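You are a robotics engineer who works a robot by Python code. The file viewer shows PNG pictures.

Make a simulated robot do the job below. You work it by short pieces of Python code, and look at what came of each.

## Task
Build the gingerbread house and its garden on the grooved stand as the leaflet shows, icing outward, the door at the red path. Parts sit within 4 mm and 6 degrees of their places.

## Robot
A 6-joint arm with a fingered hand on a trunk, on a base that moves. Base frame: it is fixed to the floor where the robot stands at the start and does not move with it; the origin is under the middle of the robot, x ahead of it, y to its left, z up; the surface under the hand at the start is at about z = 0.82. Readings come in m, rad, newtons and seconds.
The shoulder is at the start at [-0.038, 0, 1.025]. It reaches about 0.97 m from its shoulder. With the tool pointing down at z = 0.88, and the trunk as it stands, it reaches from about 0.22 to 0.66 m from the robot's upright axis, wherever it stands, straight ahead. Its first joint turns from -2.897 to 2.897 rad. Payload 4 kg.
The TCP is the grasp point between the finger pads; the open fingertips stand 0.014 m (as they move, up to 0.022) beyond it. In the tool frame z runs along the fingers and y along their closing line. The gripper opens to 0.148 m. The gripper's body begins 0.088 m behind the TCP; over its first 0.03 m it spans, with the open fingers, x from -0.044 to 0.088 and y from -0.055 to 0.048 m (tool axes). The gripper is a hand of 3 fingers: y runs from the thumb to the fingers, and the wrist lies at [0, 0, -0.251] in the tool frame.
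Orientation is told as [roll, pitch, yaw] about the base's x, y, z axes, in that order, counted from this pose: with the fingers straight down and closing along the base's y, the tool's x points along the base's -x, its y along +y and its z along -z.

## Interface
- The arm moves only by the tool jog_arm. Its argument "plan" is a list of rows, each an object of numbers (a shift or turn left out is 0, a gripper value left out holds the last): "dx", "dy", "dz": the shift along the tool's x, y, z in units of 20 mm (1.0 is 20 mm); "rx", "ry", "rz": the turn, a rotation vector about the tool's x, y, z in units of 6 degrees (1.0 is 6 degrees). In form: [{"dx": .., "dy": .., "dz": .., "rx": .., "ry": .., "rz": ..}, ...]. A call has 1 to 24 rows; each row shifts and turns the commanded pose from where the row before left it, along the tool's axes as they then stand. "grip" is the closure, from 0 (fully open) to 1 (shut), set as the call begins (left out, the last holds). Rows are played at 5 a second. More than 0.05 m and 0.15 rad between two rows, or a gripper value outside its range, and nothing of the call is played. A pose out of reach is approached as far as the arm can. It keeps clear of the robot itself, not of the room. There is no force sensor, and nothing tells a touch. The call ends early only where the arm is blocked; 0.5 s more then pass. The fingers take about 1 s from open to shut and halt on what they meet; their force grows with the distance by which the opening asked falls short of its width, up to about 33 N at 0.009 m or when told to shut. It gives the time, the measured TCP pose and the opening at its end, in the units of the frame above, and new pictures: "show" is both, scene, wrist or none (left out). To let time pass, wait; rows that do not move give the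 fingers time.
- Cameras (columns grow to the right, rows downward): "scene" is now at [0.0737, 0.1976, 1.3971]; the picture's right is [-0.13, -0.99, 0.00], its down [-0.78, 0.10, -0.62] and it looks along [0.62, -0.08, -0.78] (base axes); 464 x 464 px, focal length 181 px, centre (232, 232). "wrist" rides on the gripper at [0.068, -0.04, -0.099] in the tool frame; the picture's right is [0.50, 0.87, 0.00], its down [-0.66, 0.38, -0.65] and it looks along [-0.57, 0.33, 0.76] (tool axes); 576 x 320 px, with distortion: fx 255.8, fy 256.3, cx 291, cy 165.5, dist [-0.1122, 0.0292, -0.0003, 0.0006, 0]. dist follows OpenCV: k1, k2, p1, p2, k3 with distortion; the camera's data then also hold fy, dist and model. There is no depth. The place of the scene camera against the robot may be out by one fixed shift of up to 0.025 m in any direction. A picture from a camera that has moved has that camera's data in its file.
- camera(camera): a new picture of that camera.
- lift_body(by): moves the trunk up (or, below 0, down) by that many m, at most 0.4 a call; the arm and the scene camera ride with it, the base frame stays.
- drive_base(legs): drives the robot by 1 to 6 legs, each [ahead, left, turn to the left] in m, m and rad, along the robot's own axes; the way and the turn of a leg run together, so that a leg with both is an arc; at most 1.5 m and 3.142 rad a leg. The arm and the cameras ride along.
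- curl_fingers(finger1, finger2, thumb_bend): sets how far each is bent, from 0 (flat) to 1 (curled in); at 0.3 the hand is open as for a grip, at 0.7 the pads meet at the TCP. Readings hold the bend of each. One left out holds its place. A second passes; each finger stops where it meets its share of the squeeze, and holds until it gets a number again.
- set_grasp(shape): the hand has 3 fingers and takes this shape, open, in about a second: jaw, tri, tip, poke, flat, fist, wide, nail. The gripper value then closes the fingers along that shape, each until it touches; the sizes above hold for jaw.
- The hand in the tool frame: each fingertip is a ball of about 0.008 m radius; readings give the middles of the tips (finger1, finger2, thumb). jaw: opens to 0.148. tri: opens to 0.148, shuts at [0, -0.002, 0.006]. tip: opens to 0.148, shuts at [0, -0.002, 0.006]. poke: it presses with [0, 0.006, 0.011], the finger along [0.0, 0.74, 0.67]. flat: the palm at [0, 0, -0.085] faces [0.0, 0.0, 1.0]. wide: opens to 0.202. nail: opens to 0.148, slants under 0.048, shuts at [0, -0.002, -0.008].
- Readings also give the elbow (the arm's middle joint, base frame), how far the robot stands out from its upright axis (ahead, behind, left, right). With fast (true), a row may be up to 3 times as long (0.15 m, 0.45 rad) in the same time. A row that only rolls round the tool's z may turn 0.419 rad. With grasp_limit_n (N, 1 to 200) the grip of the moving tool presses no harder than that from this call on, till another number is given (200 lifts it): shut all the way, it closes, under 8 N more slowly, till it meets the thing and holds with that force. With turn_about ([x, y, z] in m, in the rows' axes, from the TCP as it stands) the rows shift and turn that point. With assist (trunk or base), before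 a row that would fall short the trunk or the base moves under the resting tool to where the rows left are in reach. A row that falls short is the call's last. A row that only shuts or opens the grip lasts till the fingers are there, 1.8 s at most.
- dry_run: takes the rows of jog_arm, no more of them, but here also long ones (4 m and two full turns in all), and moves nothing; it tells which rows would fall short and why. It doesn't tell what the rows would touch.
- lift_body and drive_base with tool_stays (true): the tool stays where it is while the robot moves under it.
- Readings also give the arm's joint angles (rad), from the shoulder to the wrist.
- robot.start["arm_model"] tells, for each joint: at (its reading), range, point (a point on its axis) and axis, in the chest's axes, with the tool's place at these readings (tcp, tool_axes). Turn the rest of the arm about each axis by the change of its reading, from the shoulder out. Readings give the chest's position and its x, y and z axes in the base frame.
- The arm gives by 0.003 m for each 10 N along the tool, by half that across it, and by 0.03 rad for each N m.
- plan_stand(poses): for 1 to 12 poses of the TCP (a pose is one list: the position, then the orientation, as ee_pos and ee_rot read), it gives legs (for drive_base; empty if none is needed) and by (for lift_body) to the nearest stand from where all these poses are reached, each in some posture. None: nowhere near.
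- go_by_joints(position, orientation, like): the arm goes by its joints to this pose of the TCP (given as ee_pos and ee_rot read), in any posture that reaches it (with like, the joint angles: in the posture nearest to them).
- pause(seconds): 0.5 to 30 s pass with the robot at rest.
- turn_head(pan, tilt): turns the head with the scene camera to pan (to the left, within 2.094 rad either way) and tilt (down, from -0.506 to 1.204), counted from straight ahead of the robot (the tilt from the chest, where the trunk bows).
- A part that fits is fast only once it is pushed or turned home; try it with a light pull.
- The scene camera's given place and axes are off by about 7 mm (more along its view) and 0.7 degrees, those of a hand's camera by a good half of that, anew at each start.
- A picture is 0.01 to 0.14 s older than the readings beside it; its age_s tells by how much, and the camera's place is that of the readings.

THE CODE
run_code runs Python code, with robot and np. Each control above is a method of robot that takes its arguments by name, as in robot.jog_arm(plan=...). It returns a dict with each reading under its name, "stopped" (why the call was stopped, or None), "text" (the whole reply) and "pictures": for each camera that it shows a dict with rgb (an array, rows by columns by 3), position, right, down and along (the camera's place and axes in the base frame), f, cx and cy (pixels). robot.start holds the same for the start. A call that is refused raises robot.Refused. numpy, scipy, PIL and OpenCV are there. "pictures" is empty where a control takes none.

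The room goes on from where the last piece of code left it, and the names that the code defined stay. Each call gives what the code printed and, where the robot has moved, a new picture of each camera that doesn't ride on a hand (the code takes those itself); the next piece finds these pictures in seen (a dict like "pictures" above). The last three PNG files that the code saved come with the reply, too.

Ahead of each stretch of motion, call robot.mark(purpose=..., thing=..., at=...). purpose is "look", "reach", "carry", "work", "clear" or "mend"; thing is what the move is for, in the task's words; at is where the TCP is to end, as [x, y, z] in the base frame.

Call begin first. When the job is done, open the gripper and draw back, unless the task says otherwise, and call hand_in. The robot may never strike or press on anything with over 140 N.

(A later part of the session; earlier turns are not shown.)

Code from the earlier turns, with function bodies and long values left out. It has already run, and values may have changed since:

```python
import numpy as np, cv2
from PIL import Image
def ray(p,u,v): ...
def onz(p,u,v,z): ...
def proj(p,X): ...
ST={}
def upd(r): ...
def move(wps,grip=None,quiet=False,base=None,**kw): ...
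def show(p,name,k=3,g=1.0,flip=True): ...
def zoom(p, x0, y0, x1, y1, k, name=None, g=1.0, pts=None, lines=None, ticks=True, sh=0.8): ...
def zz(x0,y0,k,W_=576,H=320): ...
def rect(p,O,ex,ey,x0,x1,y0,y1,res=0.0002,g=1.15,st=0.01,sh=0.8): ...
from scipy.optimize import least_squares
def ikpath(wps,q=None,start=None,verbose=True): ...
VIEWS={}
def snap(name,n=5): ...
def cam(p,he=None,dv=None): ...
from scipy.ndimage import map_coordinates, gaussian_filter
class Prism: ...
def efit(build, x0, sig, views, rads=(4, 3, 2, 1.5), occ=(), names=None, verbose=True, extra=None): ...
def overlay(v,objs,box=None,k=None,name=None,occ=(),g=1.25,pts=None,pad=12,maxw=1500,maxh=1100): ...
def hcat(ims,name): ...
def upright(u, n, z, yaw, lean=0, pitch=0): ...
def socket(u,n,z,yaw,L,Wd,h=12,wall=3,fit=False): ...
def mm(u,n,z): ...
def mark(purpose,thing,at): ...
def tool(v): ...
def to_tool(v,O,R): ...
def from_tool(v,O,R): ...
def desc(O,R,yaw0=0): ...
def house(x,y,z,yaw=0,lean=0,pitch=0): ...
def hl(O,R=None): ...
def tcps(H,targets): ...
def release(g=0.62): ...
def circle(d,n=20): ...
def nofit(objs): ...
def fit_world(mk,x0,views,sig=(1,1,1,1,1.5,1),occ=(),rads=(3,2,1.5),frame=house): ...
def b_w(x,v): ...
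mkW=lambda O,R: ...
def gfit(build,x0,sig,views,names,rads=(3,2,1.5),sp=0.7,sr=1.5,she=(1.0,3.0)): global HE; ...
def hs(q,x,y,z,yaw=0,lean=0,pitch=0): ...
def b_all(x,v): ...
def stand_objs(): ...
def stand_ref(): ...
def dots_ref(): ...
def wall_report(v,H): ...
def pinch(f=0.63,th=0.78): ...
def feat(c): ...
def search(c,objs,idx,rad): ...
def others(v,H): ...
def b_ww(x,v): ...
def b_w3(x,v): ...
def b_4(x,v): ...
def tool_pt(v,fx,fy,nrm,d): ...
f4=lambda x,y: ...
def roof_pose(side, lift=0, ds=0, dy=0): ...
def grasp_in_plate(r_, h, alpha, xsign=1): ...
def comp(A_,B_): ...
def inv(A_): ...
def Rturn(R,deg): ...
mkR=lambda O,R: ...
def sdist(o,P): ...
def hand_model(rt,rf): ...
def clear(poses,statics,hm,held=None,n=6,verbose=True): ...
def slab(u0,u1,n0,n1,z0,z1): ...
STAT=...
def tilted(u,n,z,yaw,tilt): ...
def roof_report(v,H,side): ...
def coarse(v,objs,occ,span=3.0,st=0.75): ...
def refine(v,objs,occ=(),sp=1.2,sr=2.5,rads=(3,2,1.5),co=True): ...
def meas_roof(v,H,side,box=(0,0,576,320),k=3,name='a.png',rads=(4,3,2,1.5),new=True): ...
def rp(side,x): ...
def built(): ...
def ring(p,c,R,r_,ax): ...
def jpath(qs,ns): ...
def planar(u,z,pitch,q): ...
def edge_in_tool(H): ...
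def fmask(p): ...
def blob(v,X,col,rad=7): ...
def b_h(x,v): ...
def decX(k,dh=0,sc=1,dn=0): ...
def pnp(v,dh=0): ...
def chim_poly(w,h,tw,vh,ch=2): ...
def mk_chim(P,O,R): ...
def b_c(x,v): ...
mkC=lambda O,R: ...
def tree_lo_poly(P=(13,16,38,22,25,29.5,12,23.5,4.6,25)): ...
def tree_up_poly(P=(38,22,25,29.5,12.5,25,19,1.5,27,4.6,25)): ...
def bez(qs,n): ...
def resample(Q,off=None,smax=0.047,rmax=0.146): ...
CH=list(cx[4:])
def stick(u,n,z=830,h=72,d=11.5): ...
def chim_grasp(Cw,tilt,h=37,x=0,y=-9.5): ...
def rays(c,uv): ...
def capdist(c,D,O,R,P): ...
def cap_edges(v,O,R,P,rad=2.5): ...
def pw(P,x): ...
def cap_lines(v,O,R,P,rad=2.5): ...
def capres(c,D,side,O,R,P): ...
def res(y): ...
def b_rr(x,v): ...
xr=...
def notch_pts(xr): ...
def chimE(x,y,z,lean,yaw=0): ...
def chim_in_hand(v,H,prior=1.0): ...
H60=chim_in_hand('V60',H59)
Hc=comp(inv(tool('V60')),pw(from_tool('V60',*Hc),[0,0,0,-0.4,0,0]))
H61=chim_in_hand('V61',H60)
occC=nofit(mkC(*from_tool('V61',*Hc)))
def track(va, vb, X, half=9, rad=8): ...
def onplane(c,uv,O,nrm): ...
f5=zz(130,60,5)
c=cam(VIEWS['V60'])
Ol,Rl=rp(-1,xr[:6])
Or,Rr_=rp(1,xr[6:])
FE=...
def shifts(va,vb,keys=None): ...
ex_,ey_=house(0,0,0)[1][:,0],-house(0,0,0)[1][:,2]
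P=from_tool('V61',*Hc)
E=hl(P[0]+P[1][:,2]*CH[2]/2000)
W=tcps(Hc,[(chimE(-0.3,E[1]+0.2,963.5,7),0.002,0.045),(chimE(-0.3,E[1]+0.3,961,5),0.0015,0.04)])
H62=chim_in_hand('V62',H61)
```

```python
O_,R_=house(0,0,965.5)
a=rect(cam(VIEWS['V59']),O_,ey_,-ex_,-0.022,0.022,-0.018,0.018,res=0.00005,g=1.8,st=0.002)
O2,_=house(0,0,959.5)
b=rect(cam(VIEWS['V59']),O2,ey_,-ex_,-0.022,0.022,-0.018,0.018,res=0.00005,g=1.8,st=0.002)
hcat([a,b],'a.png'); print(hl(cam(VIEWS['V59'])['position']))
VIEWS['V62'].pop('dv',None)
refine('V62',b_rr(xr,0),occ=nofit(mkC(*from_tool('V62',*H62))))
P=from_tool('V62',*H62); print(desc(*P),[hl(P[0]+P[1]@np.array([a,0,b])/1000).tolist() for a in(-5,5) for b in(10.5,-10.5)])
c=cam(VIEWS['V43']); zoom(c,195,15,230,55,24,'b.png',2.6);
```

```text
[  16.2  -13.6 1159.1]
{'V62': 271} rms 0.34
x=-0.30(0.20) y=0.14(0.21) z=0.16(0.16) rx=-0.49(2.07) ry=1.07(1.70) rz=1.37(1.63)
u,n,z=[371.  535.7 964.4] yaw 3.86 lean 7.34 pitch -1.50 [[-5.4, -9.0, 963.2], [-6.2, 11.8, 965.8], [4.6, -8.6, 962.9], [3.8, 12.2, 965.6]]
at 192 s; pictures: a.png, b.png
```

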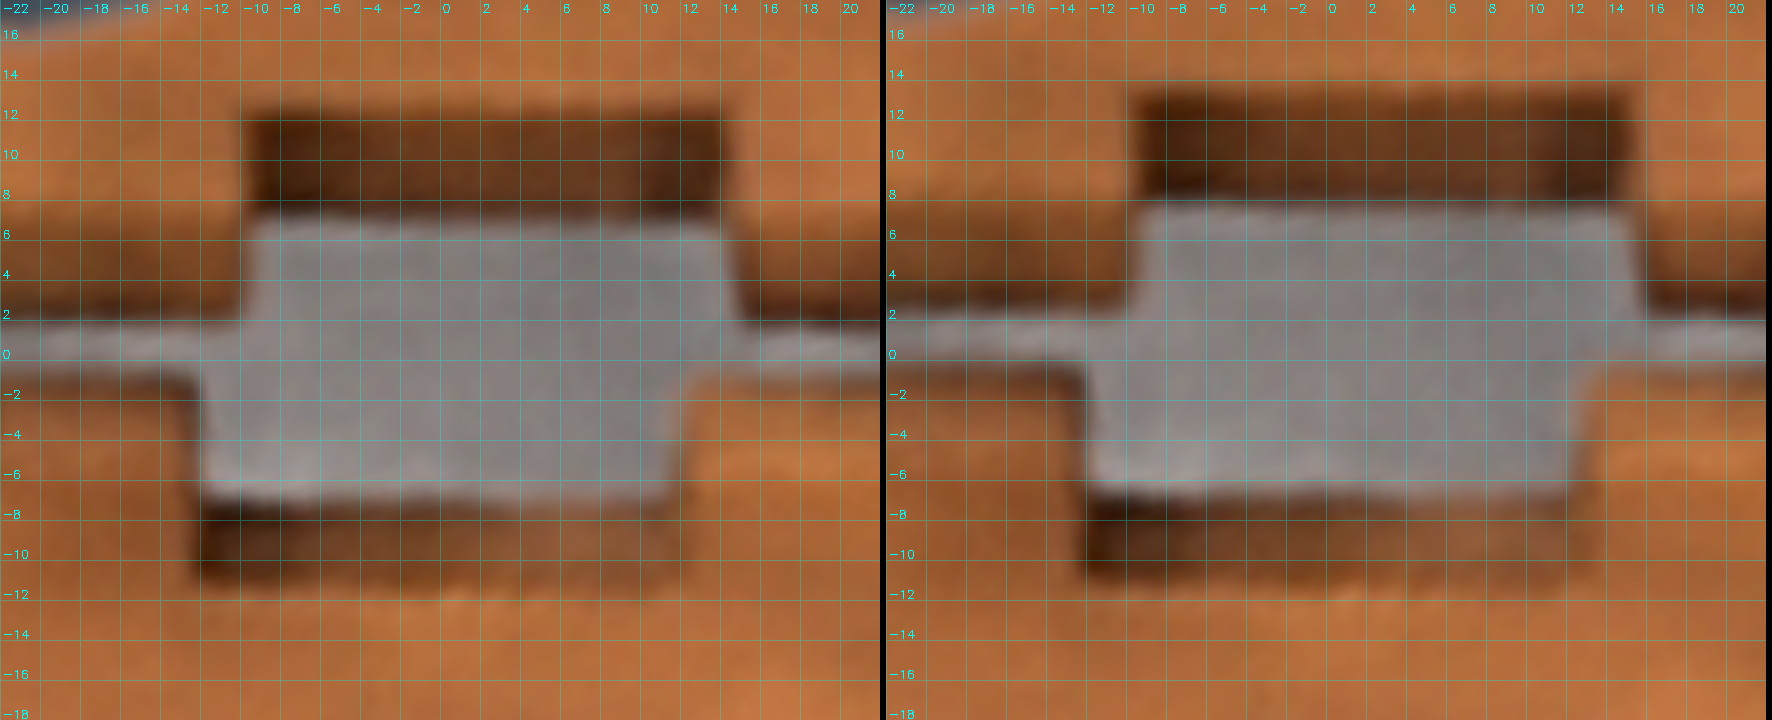

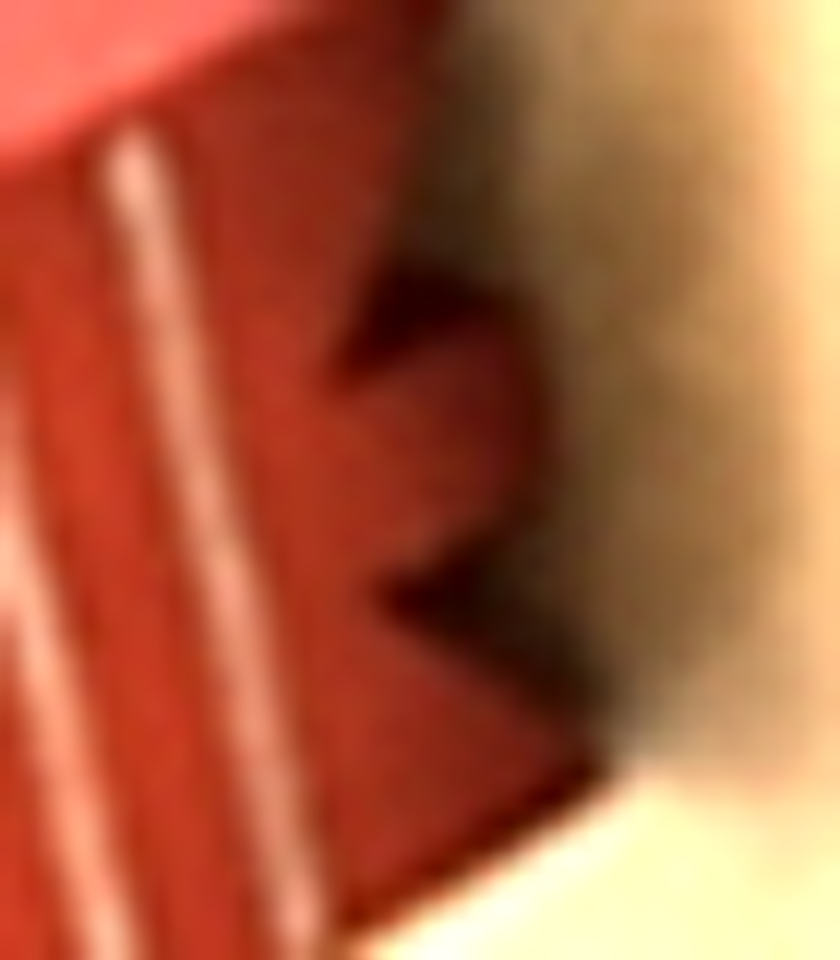

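```python
Hc=comp(inv(tool('V62')),pw(from_tool('V62',*H62),[0,0,0,0,0,-1.0]))
W=tcps(Hc,[(chimE(-0.6,-8.6,965.2,11,1),0.002,0.04),(chimE(-0.4,-9.0,964.3,16,0),0.002,0.045),(chimE(-0.4,-11.5,964.3,16,0),0.0015,0.05)])
ikpath(W)
mark('mend','chimney',W[-1][0])
move(W,base=tool('V62')); print(ST['fingertips'])
snap('V63'); H63=chim_in_hand('V63',H62); shifts('V60','V63')
a=zoom(cam(VIEWS['V63']),130,60,470,320,5,'a.png',1.25)
```

```text
[0.356 0.526 1.006] q [-0.49  0.34  1.85 -0.24  0.45  2.71] err 0.0000 margin 0.29
[0.356 0.522 1.005] q [-0.45  0.33  1.89 -0.04  0.38  2.54] err 0.0000 margin 0.47
[0.356 0.52  1.005] q [-0.44  0.33  1.89 -0.03  0.38  2.53] err 0.0000 margin 0.48
rows 7 t 193.7 stopped None T [0.3568 0.5185 1.0058] err mm [ 0.4 -1.5  0.4] rot [-0.373, 0.212, 2.306] w 0.0202
[[0.0176, 0.009, 0.0093], [-0.0154, 0.0069, 0.0078], [0.0002, -0.0218, 0.0122]]
V63 u,n,z=[374.  532.6 967. ] yaw 0.59 lean 16.13 pitch 0.78 in hand [-1.3 -4.2 44.1] change deg [ 0.2 -0.8 -0. ] [[-1.9, 37.5, 18.2], [-29.0, 28.1, 1.8], [-2.2, 32.2, -16.9]]
dot [-3.000e-01 -1.235e+02  8.350e+02] shift [ 0.7 -0.8]
sock [  37.6 -106.9  848. ] shift [ 0.8 -0.9]
fencesock [  93.6 -103.8  848. ] shift [ 0.4 -1.6]
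knob [-188.3  -14.7  840. ] shift [ 1.  -0.6]
Rg1 [ 18.1 -34.  958.4] shift [ 0.7 -2.9]
Rg2 [ 18.6  34.4 958.5] shift [ 0.7 -2.6]
Rr1 [ 17.6 -68.2 958.5] shift [ 0.4 -3.4]
Rr2 [ 18.8  68.  958.7] shift [ 0.5 -2.8]
Rlow [5.750e+01 5.000e-01 9.187e+02] shift [ 1.  -2.5]
Lr [-17.6  70.3 959.9] shift [ 2.5 -2.4]
Llow [-56.4 -31.4 921. ] shift [ 0.6 -4.5]
Lc [-9.000e-01 -6.840e+01  9.712e+02] shift [ 0.1 -5.2]
at 194 s; pictures: scene, a.png
```

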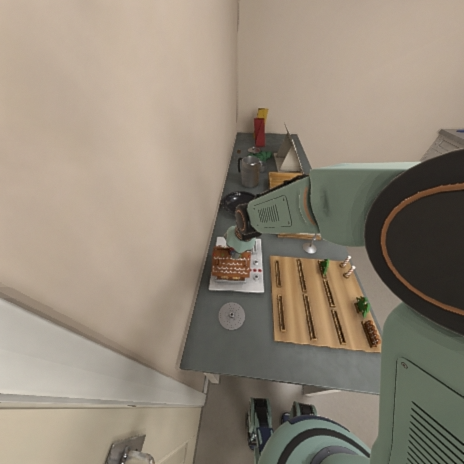

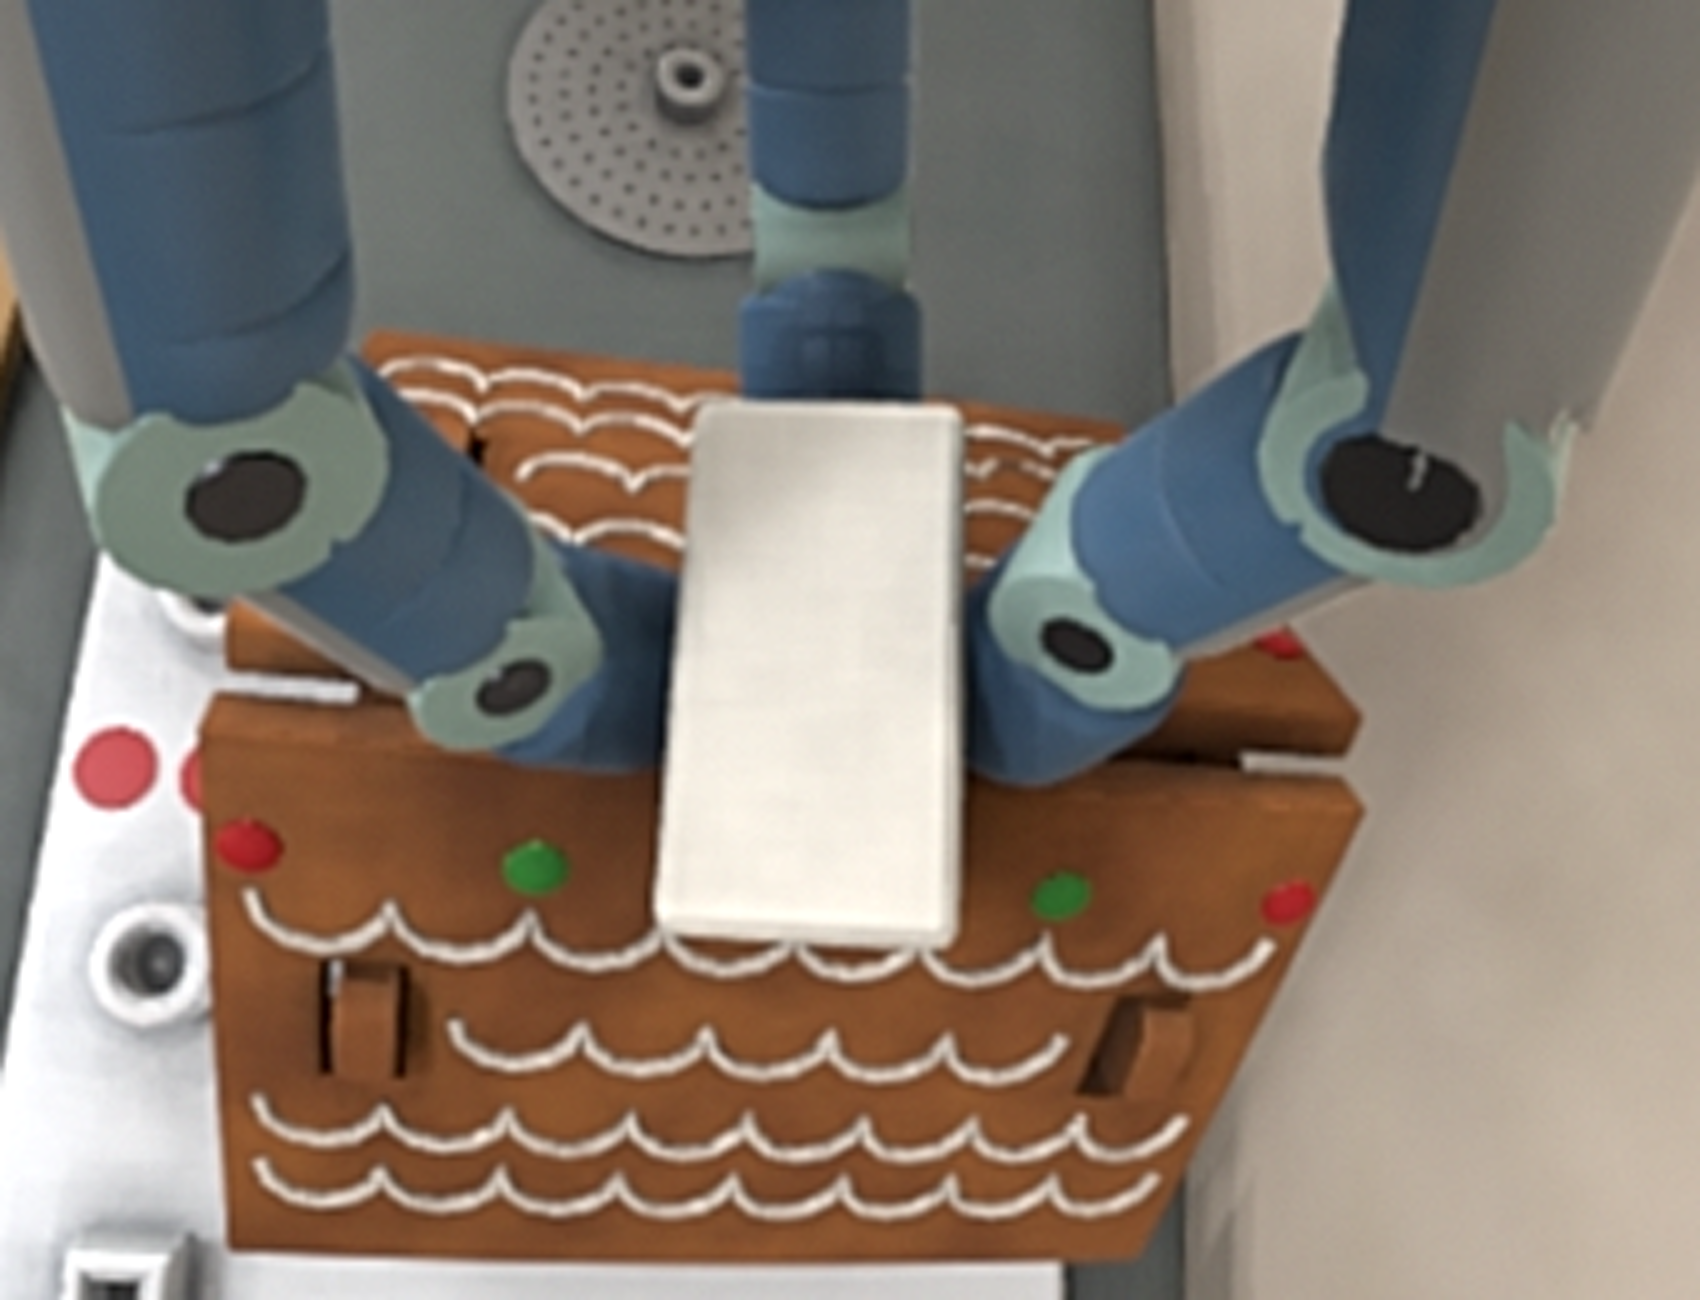

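```python
VIEWS['V63']['dv']=np.r_[-ex_*0.00075+ey_*0.00085,0,0,0]
Hc=comp(inv(tool('V63')),pw(from_tool('V63',*H63),[0,0,0,0,0,-1.0]))
P=from_tool('V63',*Hc); E=hl(P[0]+P[1][:,2]*CH[2]/2000); print(desc(*P),'E',E)
W=tcps(Hc,[(chimE(-0.1,E[1]-0.2,964.5,9),0.002,0.045),(chimE(-0.2,E[1]-0.5,963,4),0.0015,0.045),(chimE(-0.2,E[1]-0.7,959,1.5),0.002,0.04)])
ikpath(W)
mark('carry','chimney',W[-1][0])
move(W,base=tool('V63')); print(ST['fingertips'])
snap('V64'); H64=chim_in_hand('V64',H63); shifts('V60','V64',['sock','fencesock','Rg1','Rg2','Rr1','Rr2','Rlow','Lr','Llow','Lc'])
a=zoom(cam(VIEWS['V64']),130,60,470,320,5,'a.png',1.25)
```

```text
u,n,z=[372.4 533.4 966.9] yaw 0.87 lean 16.13 pitch -0.18 E [ 5.00e-01 -1.09e+01  9.64e+02]
[0.356 0.525 1.006] q [-0.51  0.35  1.84 -0.32  0.48  2.78] err 0.0000 margin 0.22
[0.356 0.528 1.004] q [-0.55  0.38  1.8  -0.45  0.57  2.91] err 0.0000 margin 0.10
[0.356 0.53  1.   ] q [-0.57  0.4   1.78 -0.51  0.6   2.96] err 0.0000 margin 0.04
rows 9 t 195.8 stopped None T [0.354  0.5286 1.0003] err mm [-2.1 -0.5  0.1] rot [-0.145, 0.341, 2.377] w 0.0202
[[0.0176, 0.009, 0.0093], [-0.0154, 0.0069, 0.0078], [0.0002, -0.0218, 0.0122]]
V64 u,n,z=[372.3 530.  958.8] yaw 1.41 lean -0.74 pitch 2.18 in hand [ 0.1 -3.  44.3] change deg [-2.4  0.2  1.3] [[-1.8, 36.7, 18.0], [-29.1, 28.7, 1.2], [-2.1, 32.9, -17.3]]
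sock [  37.6 -106.9  848. ] shift [ 1. -3.]
fencesock [  93.6 -103.8  848. ] shift [-0.4 -0.1]
Rg1 [ 18.1 -34.  958.4] shift [-0.9 -2.6]
Rg2 [ 18.6  34.4 958.5] shift [-0.8 -2.5]
Rr1 [ 17.6 -68.2 958.5] shift [-1.  -1.2]
Rr2 [ 18.8  68.  958.7] shift [-0.9 -1.6]
Rlow [5.750e+01 5.000e-01 9.187e+02] shift [-0.5 -3. ]
Lr [-17.6  70.3 959.9] shift [-0.5 -2.8]
Llow [-56.4 -31.4 921. ] shift [-0.5 -5.6]
Lc [-9.000e-01 -6.840e+01  9.712e+02] shift [-1.4 -5.5]
at 196 s; pictures: scene, a.png
```

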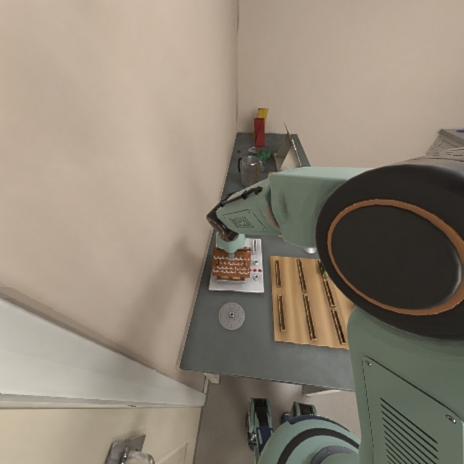

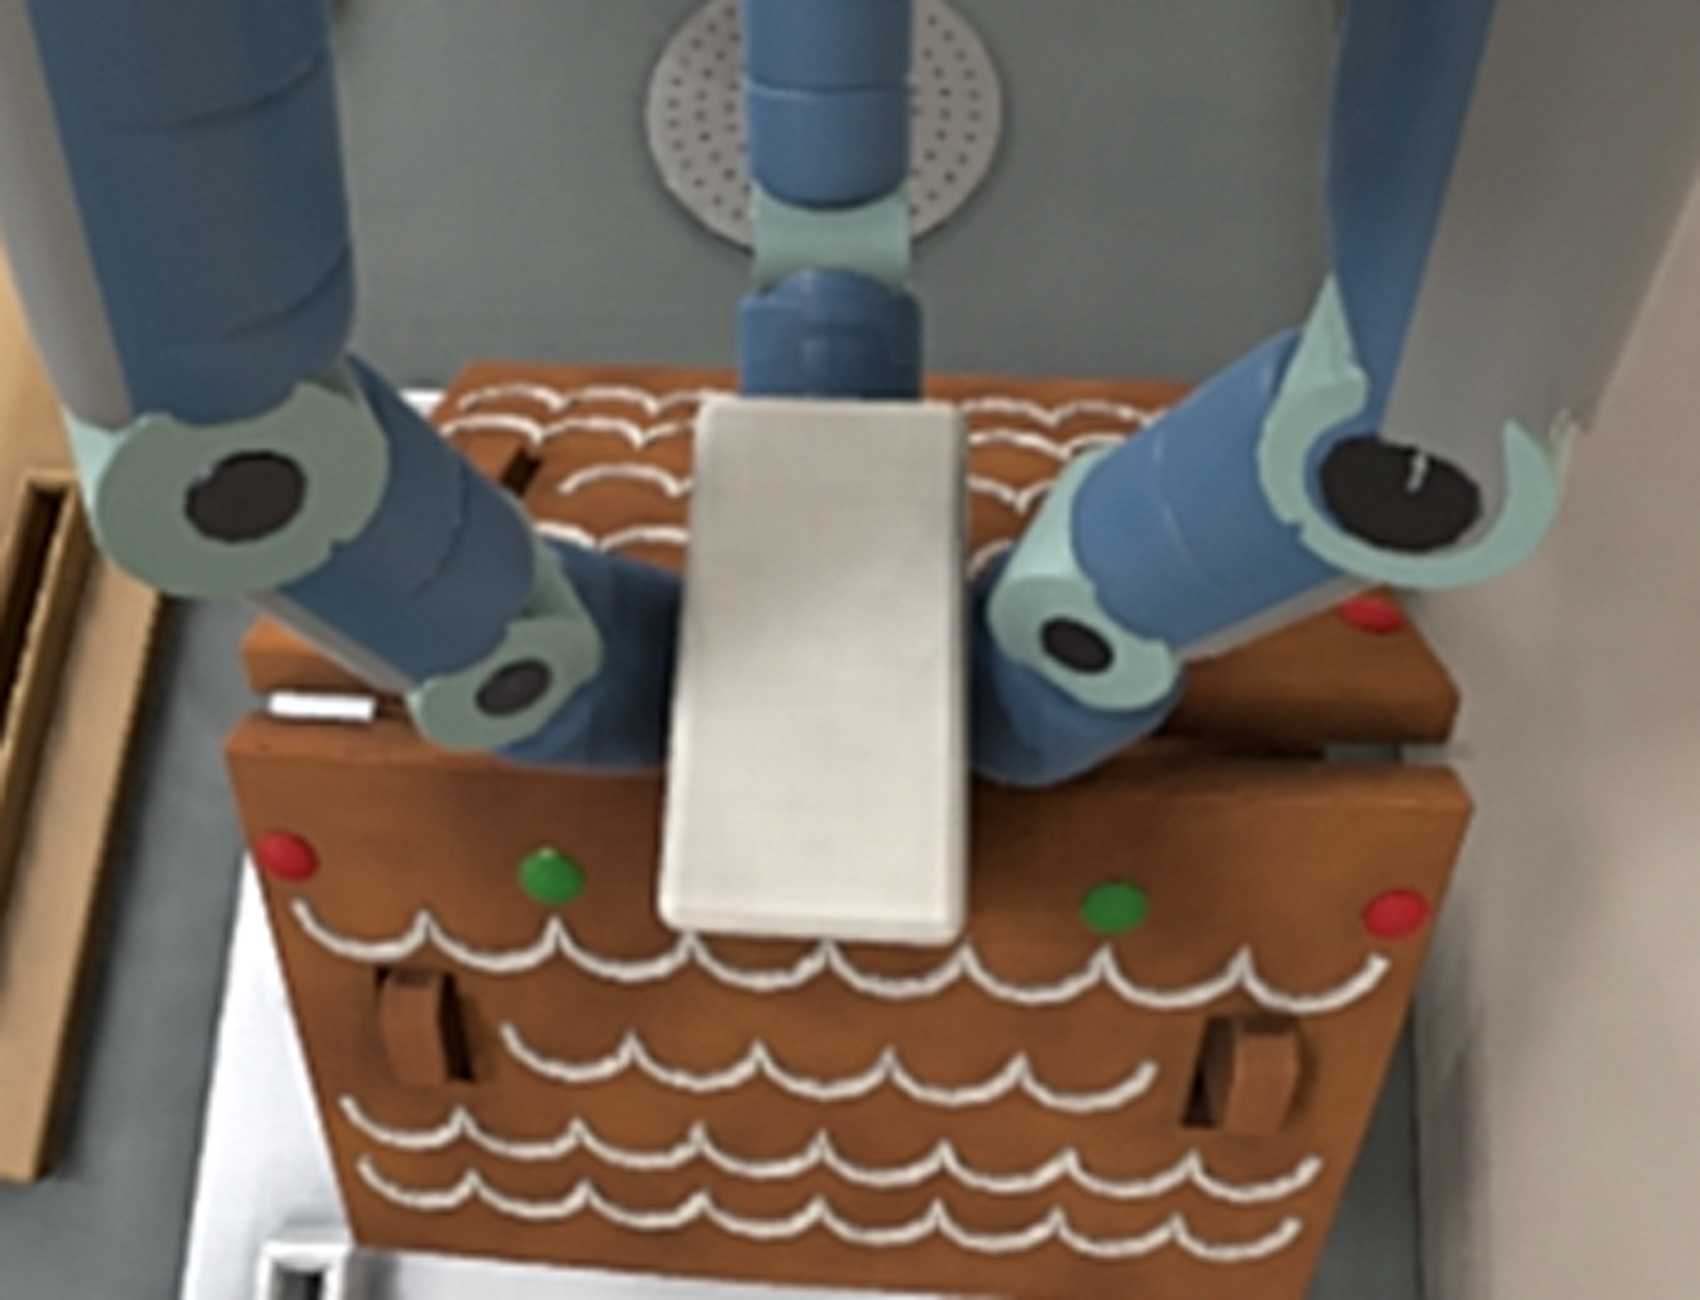

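```python
pT,RT=tool('V64')
move([(pT+ey_*0.0042,RT,0.0022),(pT+ey_*0.0042-ex_*0.0002+[0,0,-0.002],RT,0.002)],base=(pT,RT)); print(ST['joint angles'])
snap('V65'); H65=chim_in_hand('V65',H64); shifts('V60','V65',['fencesock','Rg1','Rg2','Rr1','Rr2','Rlow','Lr','Llow','Lc'])
a=zoom(cam(VIEWS['V65']),130,60,470,320,5,'a.png',1.25)
```

```text
rows 4 t 196.9 stopped None T [0.3558 0.5333 0.999 ] err mm [1.3 0.5 1.3] rot [-0.146, 0.343, 2.378] w 0.02
[-0.579, 0.407, 0.0, 1.77, -0.513, 0.607, 2.969]
V65 u,n,z=[373.4 535.1 959.4] yaw 1.27 lean 0.14 pitch 3.47 in hand [ 0.9 -4.5 43.6] change deg [ 0.9 -0.2  1.3] [[-2.0, 36.0, 18.4], [-29.6, 28.3, 1.8], [-2.6, 31.6, -16.8]]
fencesock [  93.6 -103.8  848. ] shift [-0.5 -0.5]
Rg1 [ 18.1 -34.  958.4] shift [-0.8 -0.7]
Rg2 [ 18.6  34.4 958.5] shift [-0.9 -0.1]
Rr1 [ 17.6 -68.2 958.5] shift [-1.1  0.5]
Rr2 [ 18.8  68.  958.7] shift [-1.2  1. ]
Rlow [5.750e+01 5.000e-01 9.187e+02] shift [-0.4 -0.8]
Lr [-17.6  70.3 959.9] shift [-0.1  0.1]
Llow [-56.4 -31.4 921. ] shift [-1.  -3.9]
Lc [-9.000e-01 -6.840e+01  9.712e+02] shift [-1.3 -4. ]
at 197 s; pictures: scene, a.png
```

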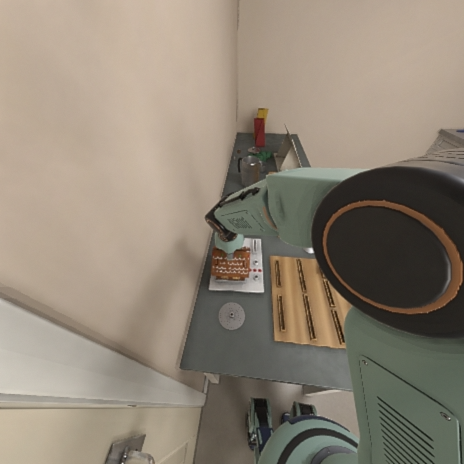

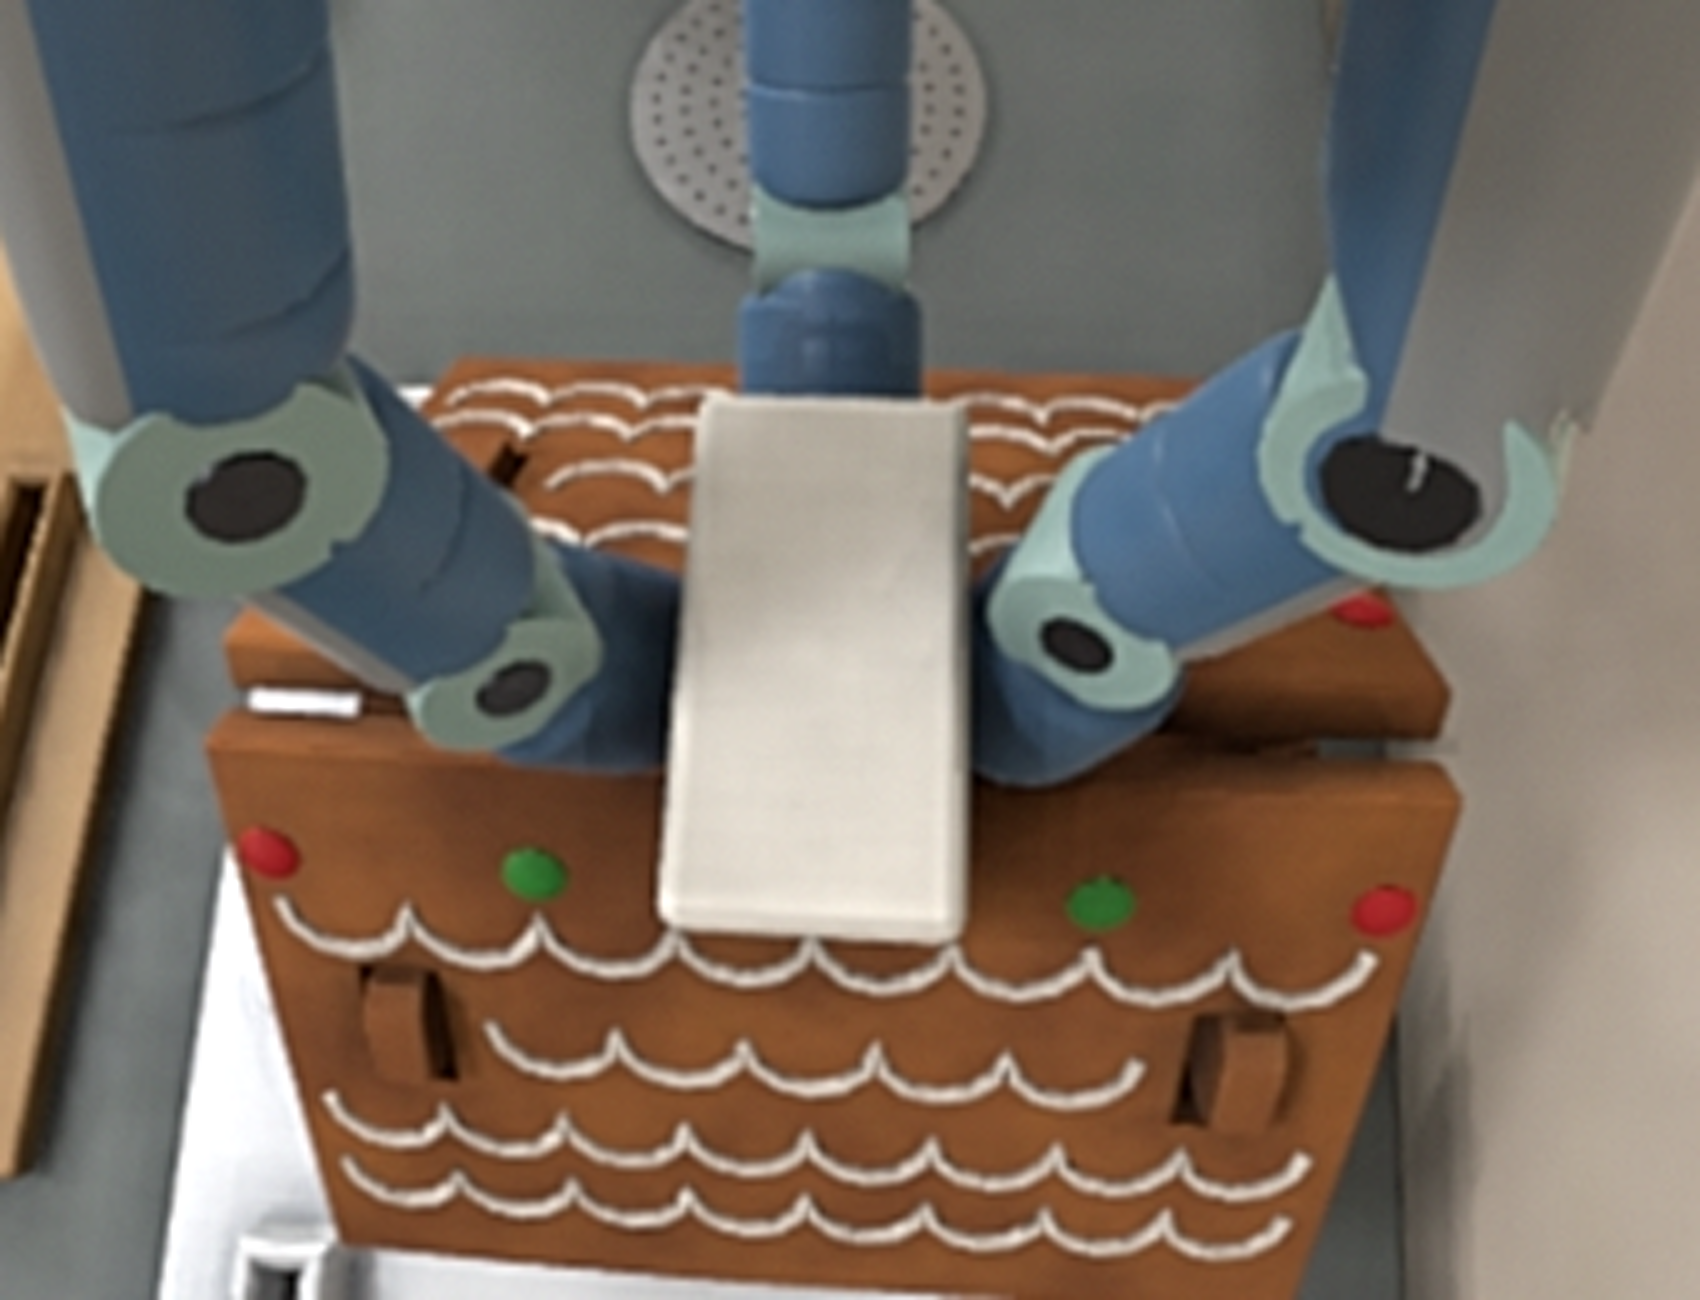

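```python
pT,RT=tool('V65')
move([(pT-ex_*0.0004-ey_*0.0004+[0,0,-0.002],RT,0.002)],base=(pT,RT))
mark('clear','chimney',pT+[0,0,0.06])
r=upd(robot.jog_arm(plan=[{'dx':0}]*4,grip=0.62)); print(r['gripper_width'],r['fingertips'])
snap('V66')
P=house(0,0,956); x=fit_world(mkC,[0,0,956,0,0,0],['V66'],sig=(2,2,2,3,2,2),rads=(6,4,2))
H66=chim_in_hand('V66',to_tool('V66',*house(*x))); shifts('V60','V66',['fencesock','Rg1','Rg2','Rr1','Rr2','Rlow','Llow','Lc'])
overlay('V66',mkC(*from_tool('V66',*H66)),box=(130,60,470,320),k=5,name='a.png');
```

```text
rows 2 t 197.5 stopped None T [0.3542 0.5322 0.9975] err mm [-0.4  0.4  0.3] rot [-0.146, 0.343, 2.378] w 0.02
0.0557 [[0.0323, 0.0178, 0.0066], [-0.0305, 0.0185, 0.0063], [-0.0009, -0.0367, 0.0066]]
{'V66': 154} rms 0.27
x=0.98(0.58) y=0.01(1.05) z=956.94(0.25) yaw=-0.45(0.17) lean=-0.42(1.18) pitch=0.82(0.66)
V66 u,n,z=[374.2 533.8 958.3] yaw 1.10 lean -0.96 pitch 2.80 in hand [ 2.1 -3.8 40.7] change deg [-0.5  0.1  2. ] [[5.5, 38.2, 32.4], [-48.0, 20.4, 4.8], [0.9, 35.8, -31.2]]
fencesock [  93.6 -103.8  848. ] shift [-0.1 -0.1]
Rg1 [ 18.1 -34.  958.4] shift [ 0.4 -0.7]
Rg2 [ 18.6  34.4 958.5] shift [ 0.3 -0.7]
Rr1 [ 17.6 -68.2 958.5] shift [0.9 1.3]
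Rr2 [ 18.8  68.  958.7] shift [ 0.1 -0.1]
Rlow [5.750e+01 5.000e-01 9.187e+02] shift [ 0.5 -1.1]
Llow [-56.4 -31.4 921. ] shift [ 0.7 -3.6]
Lc [-9.000e-01 -6.840e+01  9.712e+02] shift [-1.9 -3.6]
a.png box (130, 60, 470, 320) k 5
at 199 s; pictures: scene, a.png
```

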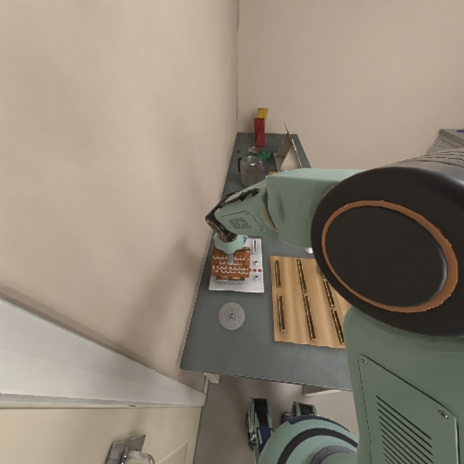

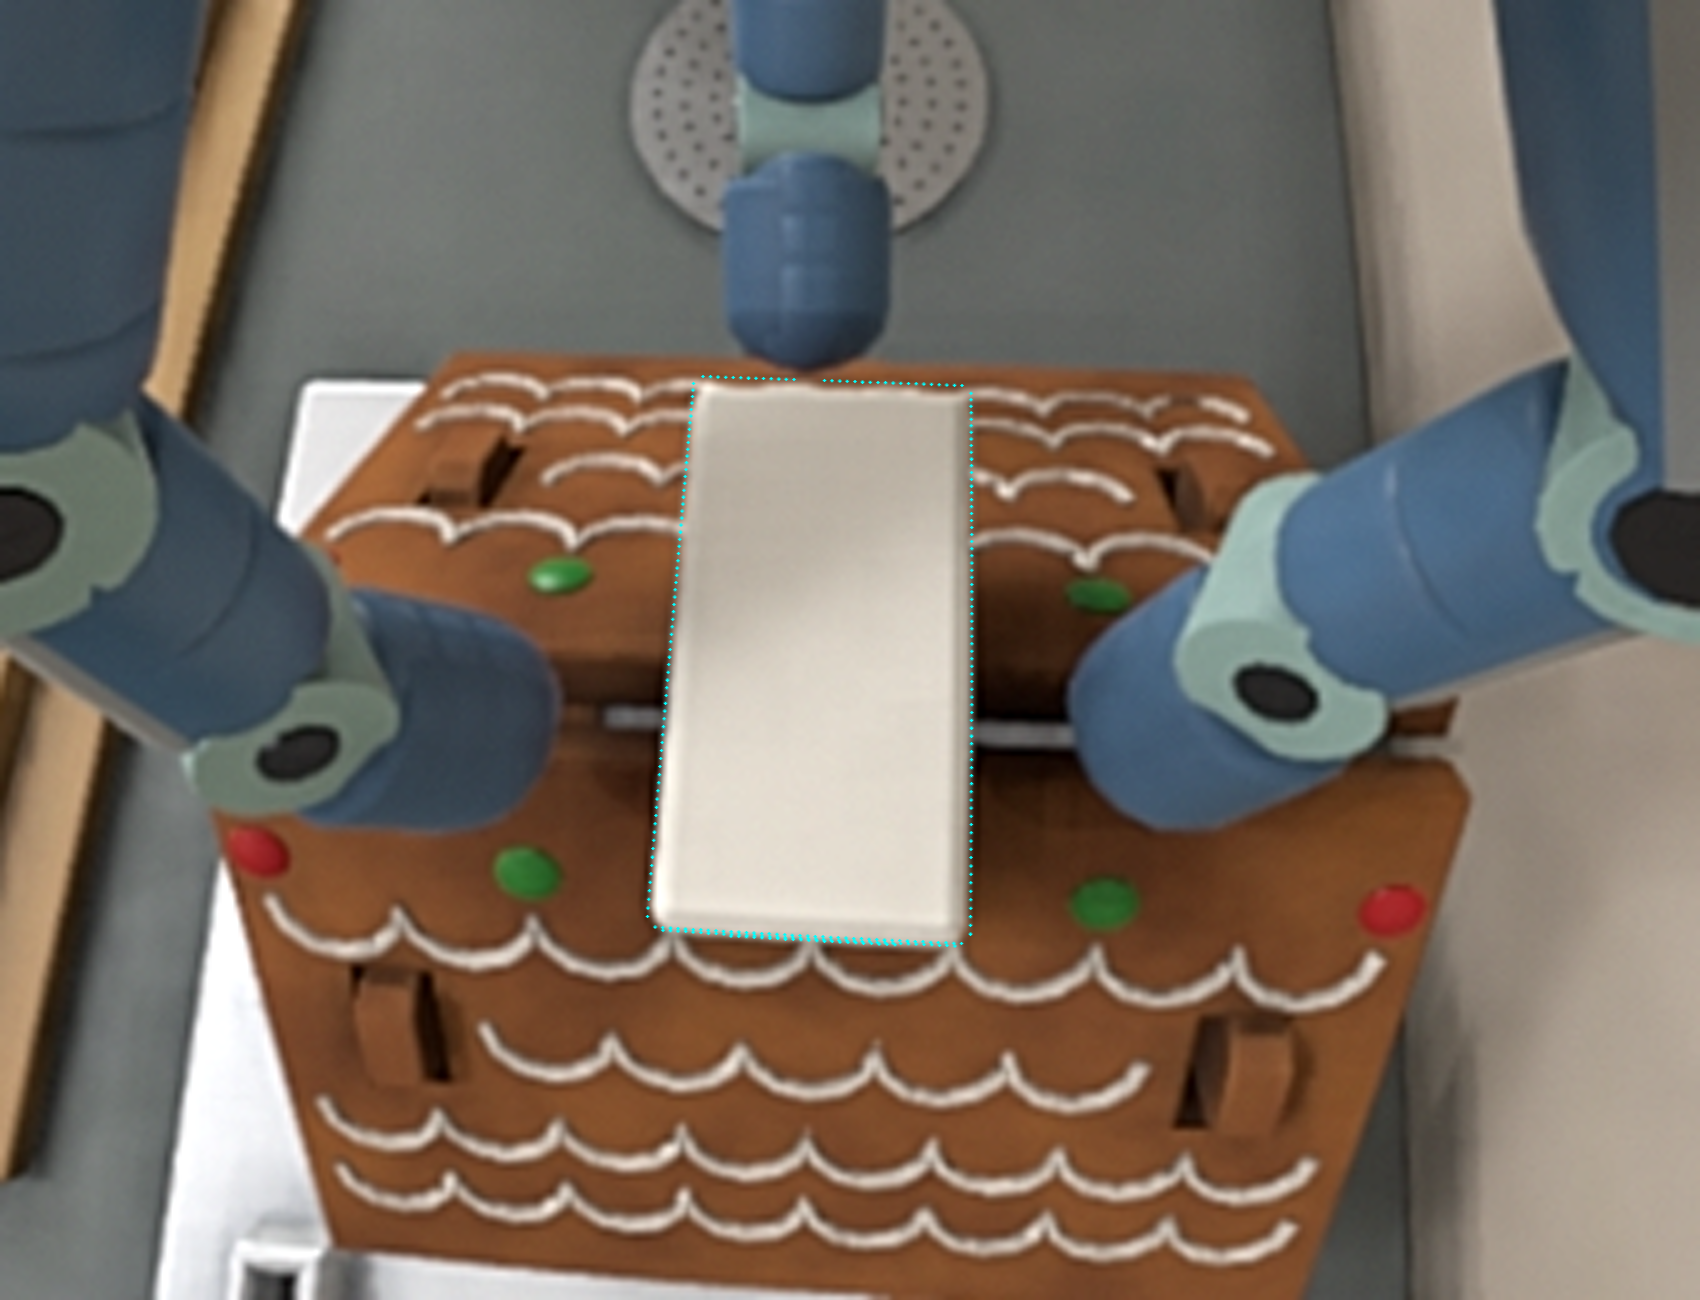

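```python
xr[0]-=2.8
chx=[0.2,-0.2,957,0,0,0]
STAT['ch']=mkC(*house(*chx))[0]; STAT['cap']=mkC(*house(*chx))[1]
def b_tl(x,v):
    i=TLV.index(v); d=x[15+3*i:18+3*i]
    return [Prism(tree_lo_poly(x[4:14]),x[14]/1000,*upright(x[0]+d[0],x[1]+d[1],x[2]+d[2],x[3]))]
TLV=['V27','V26','V18','V55','V54b','V53']
tl0=[241.5,43.5,829.5,-0.8, 13,16,38,22,25,29.5,12,23.5,4.6,25,7]+[0]*18
occT=nofit([socket(241.5,43.5,829.5,-0.8,31,11)])
tlx=efit(b_tl,tl0,[2,2,0.5,1.5, 1,1.5,1.5,1.5,1.5,1.5,1.5,1.5,0.7,1.5,0.3]+[1]*18,TLV,rads=(4,3,2,1.5),occ=occT,names='u n z yaw tw th a b h1 c d h2 s sb t'.split()+['d']*18)
hcat([overlay(v,b_tl(tlx,v),k=5,occ=occT,g=1.5) for v in ['V27','V26','V55']],'a.png')
for v in VIEWS:
    c=cam(VIEWS[v]); X=np.array([mm(514,547,848),mm(505,432,848),mm(412,427,848),mm(336,427,848)]); d=X-c['position']; uv=proj(c,X); fm=fmask(VIEWS[v])
    ok=[(0<a<575 and 0<b<319 and dd@c['along']>0.55*np.linalg.norm(dd) and not fm[int(b),int(a)]) for (a,b),dd in zip(uv,d)]
    if any(ok): print(v,[int(np.linalg.norm(dd)*1000) if o else 0 for dd,o in zip(d,ok)],'dv' in VIEWS[v],end=' | ')
```

```text
{'V27': 290, 'V26': 163, 'V18': 102, 'V55': 125, 'V54b': 172, 'V53': 123} rms 0.32
u=241.25(0.56) n=43.84(0.52) z=829.64(0.48) yaw=-0.65(0.11) tw=12.95(0.26) th=16.94(0.84) a=37.43(0.21) b=19.57(0.25) h1=25.86(0.21) c=29.62(0.18) d=12.84(0.14) h2=22.86(0.19) s=4.60(0.06) sb=25.34(0.24) t=7.47(0.08) d=0.61(0.55) d=-0.15(0.56) d=0.65(0.52) d=-0.65(0.55) d=-0.82(0.57) d=-0.47(0.65) d=-0.55(0.60) d=0.30(0.59) d=0.30(0.68) d=-0.19(0.67) d=0.48(0.51) d=-0.21(0.66) d=0.64(0.70) d=0.23(0.48) d=0.39(0.58) d=0.08(0.75) d=0.05(0.50) d=-0.10(0.77)
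W0 [752, 691, 625, 579] True | W5 [777, 683, 658, 650] True | W6 [0, 535, 513, 0] True | V1 [0, 433, 0, 0] True | V6 [379, 377, 0, 280] True | V7 [0, 324, 278, 0] True | V8 [0, 311, 263, 0] False | V9 [0, 301, 251, 0] False | V10 [280, 300, 249, 0] True | V11 [0, 352, 0, 0] True | V12 [410, 348, 0, 282] False | V13 [0, 0, 0, 225] False | V14 [317, 0, 242, 0] True | V15 [0, 0, 232, 0] True | V16 [0, 0, 219, 0] True | V17 [347, 0, 282, 0] True | V20 [274, 0, 0, 304] True | V21 [265, 0, 0, 300] True | V22 [209, 0, 0, 0] True | V23 [204, 258, 0, 0] True | V24 [191, 248, 232, 0] True | V25 [282, 324, 312, 0] True | V43 [0, 398, 330, 0] False | V44 [0, 367, 292, 0] False | V45 [0, 367, 292, 0] False | V46 [0, 383, 312, 0] False | V47 [0, 301, 0, 0] False | V48 [0, 0, 183, 0] True | V49 [0, 0, 172, 0] True | V50 [297, 0, 0, 0] True | V51 [298, 0, 0, 0] True | V52 [0, 268, 0, 180] False | V59 [0, 0, 325, 329] False | V59b [0, 0, 325, 329] False | V60 [0, 0, 294, 0] True | V61 [0, 0, 284, 0] True | V62 [0, 0, 291, 0] True | V63 [0, 0, 283, 0] True | V64 [0, 0, 292, 0] False | V65 [0, 0, 293, 0] False | V66 [0, 0, 289, 0] False |
at 199 s; pictures: a.png
```

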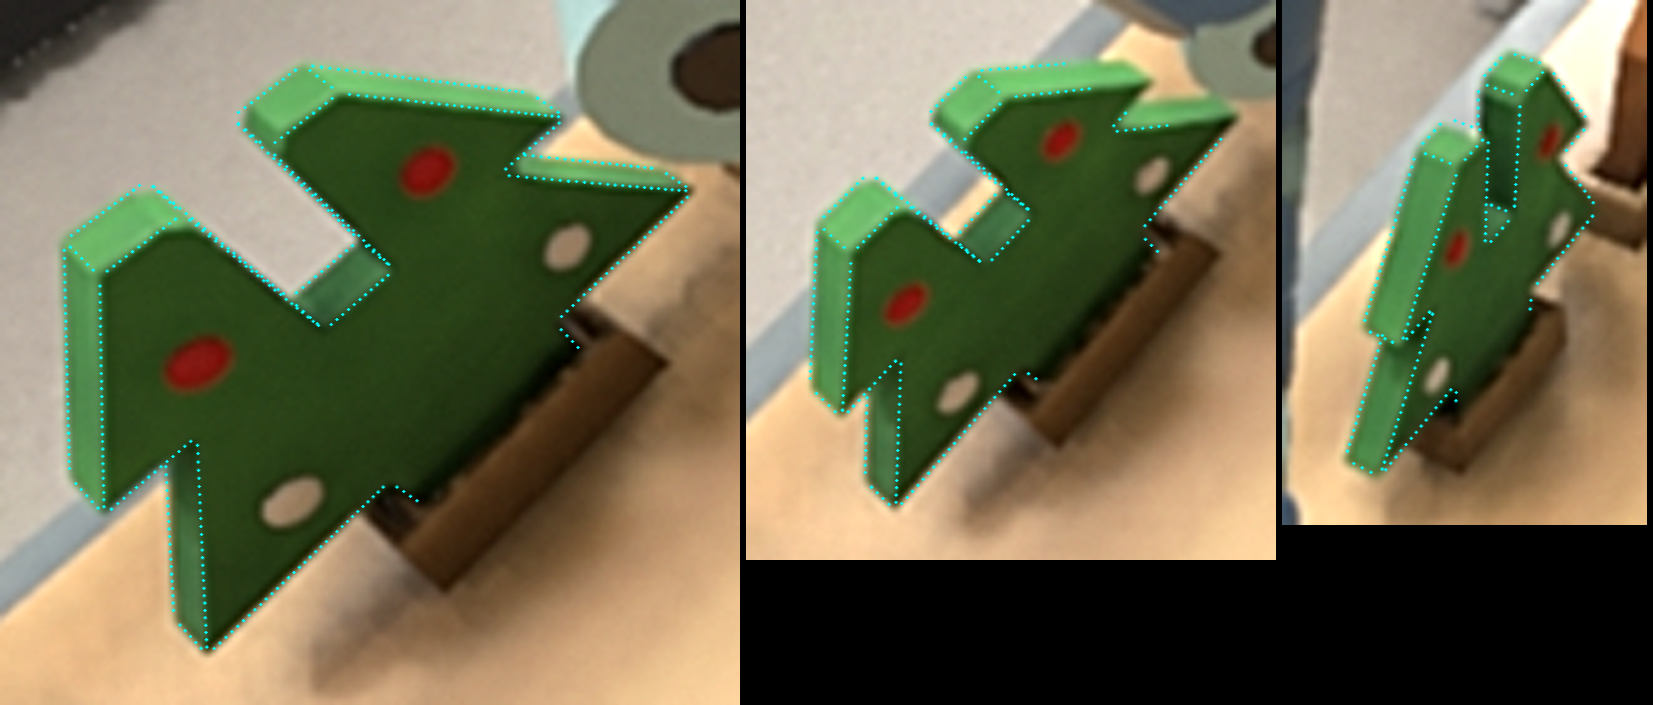

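```python
TL=list(tlx[4:14]); mkTL=lambda O,R:[Prism(tree_lo_poly(TL),0.0073,O,R)]
O_,_=house(0,0,848.5)
ims=[rect(cam(VIEWS[v]),O_,ex_,ey_,0.110,0.176,-0.015,0.035,res=0.00015,g=1.0,st=0.005) for v in ('V24','V23','V14','V10')]
hcat(ims,'a.png')
ims=[rect(cam(VIEWS[v]),O_,ex_,ey_,0.020,0.185,-0.130,-0.085,res=0.00015,g=1.0,st=0.005) for v in ('V24','V10','V47','V52')]
Image.fromarray(np.vstack(ims)).save('b.png')
show(VIEWS['V24'],'c.png',3,1.0)
```

```text
at 199 s; pictures: a.png, b.png, c.png
```

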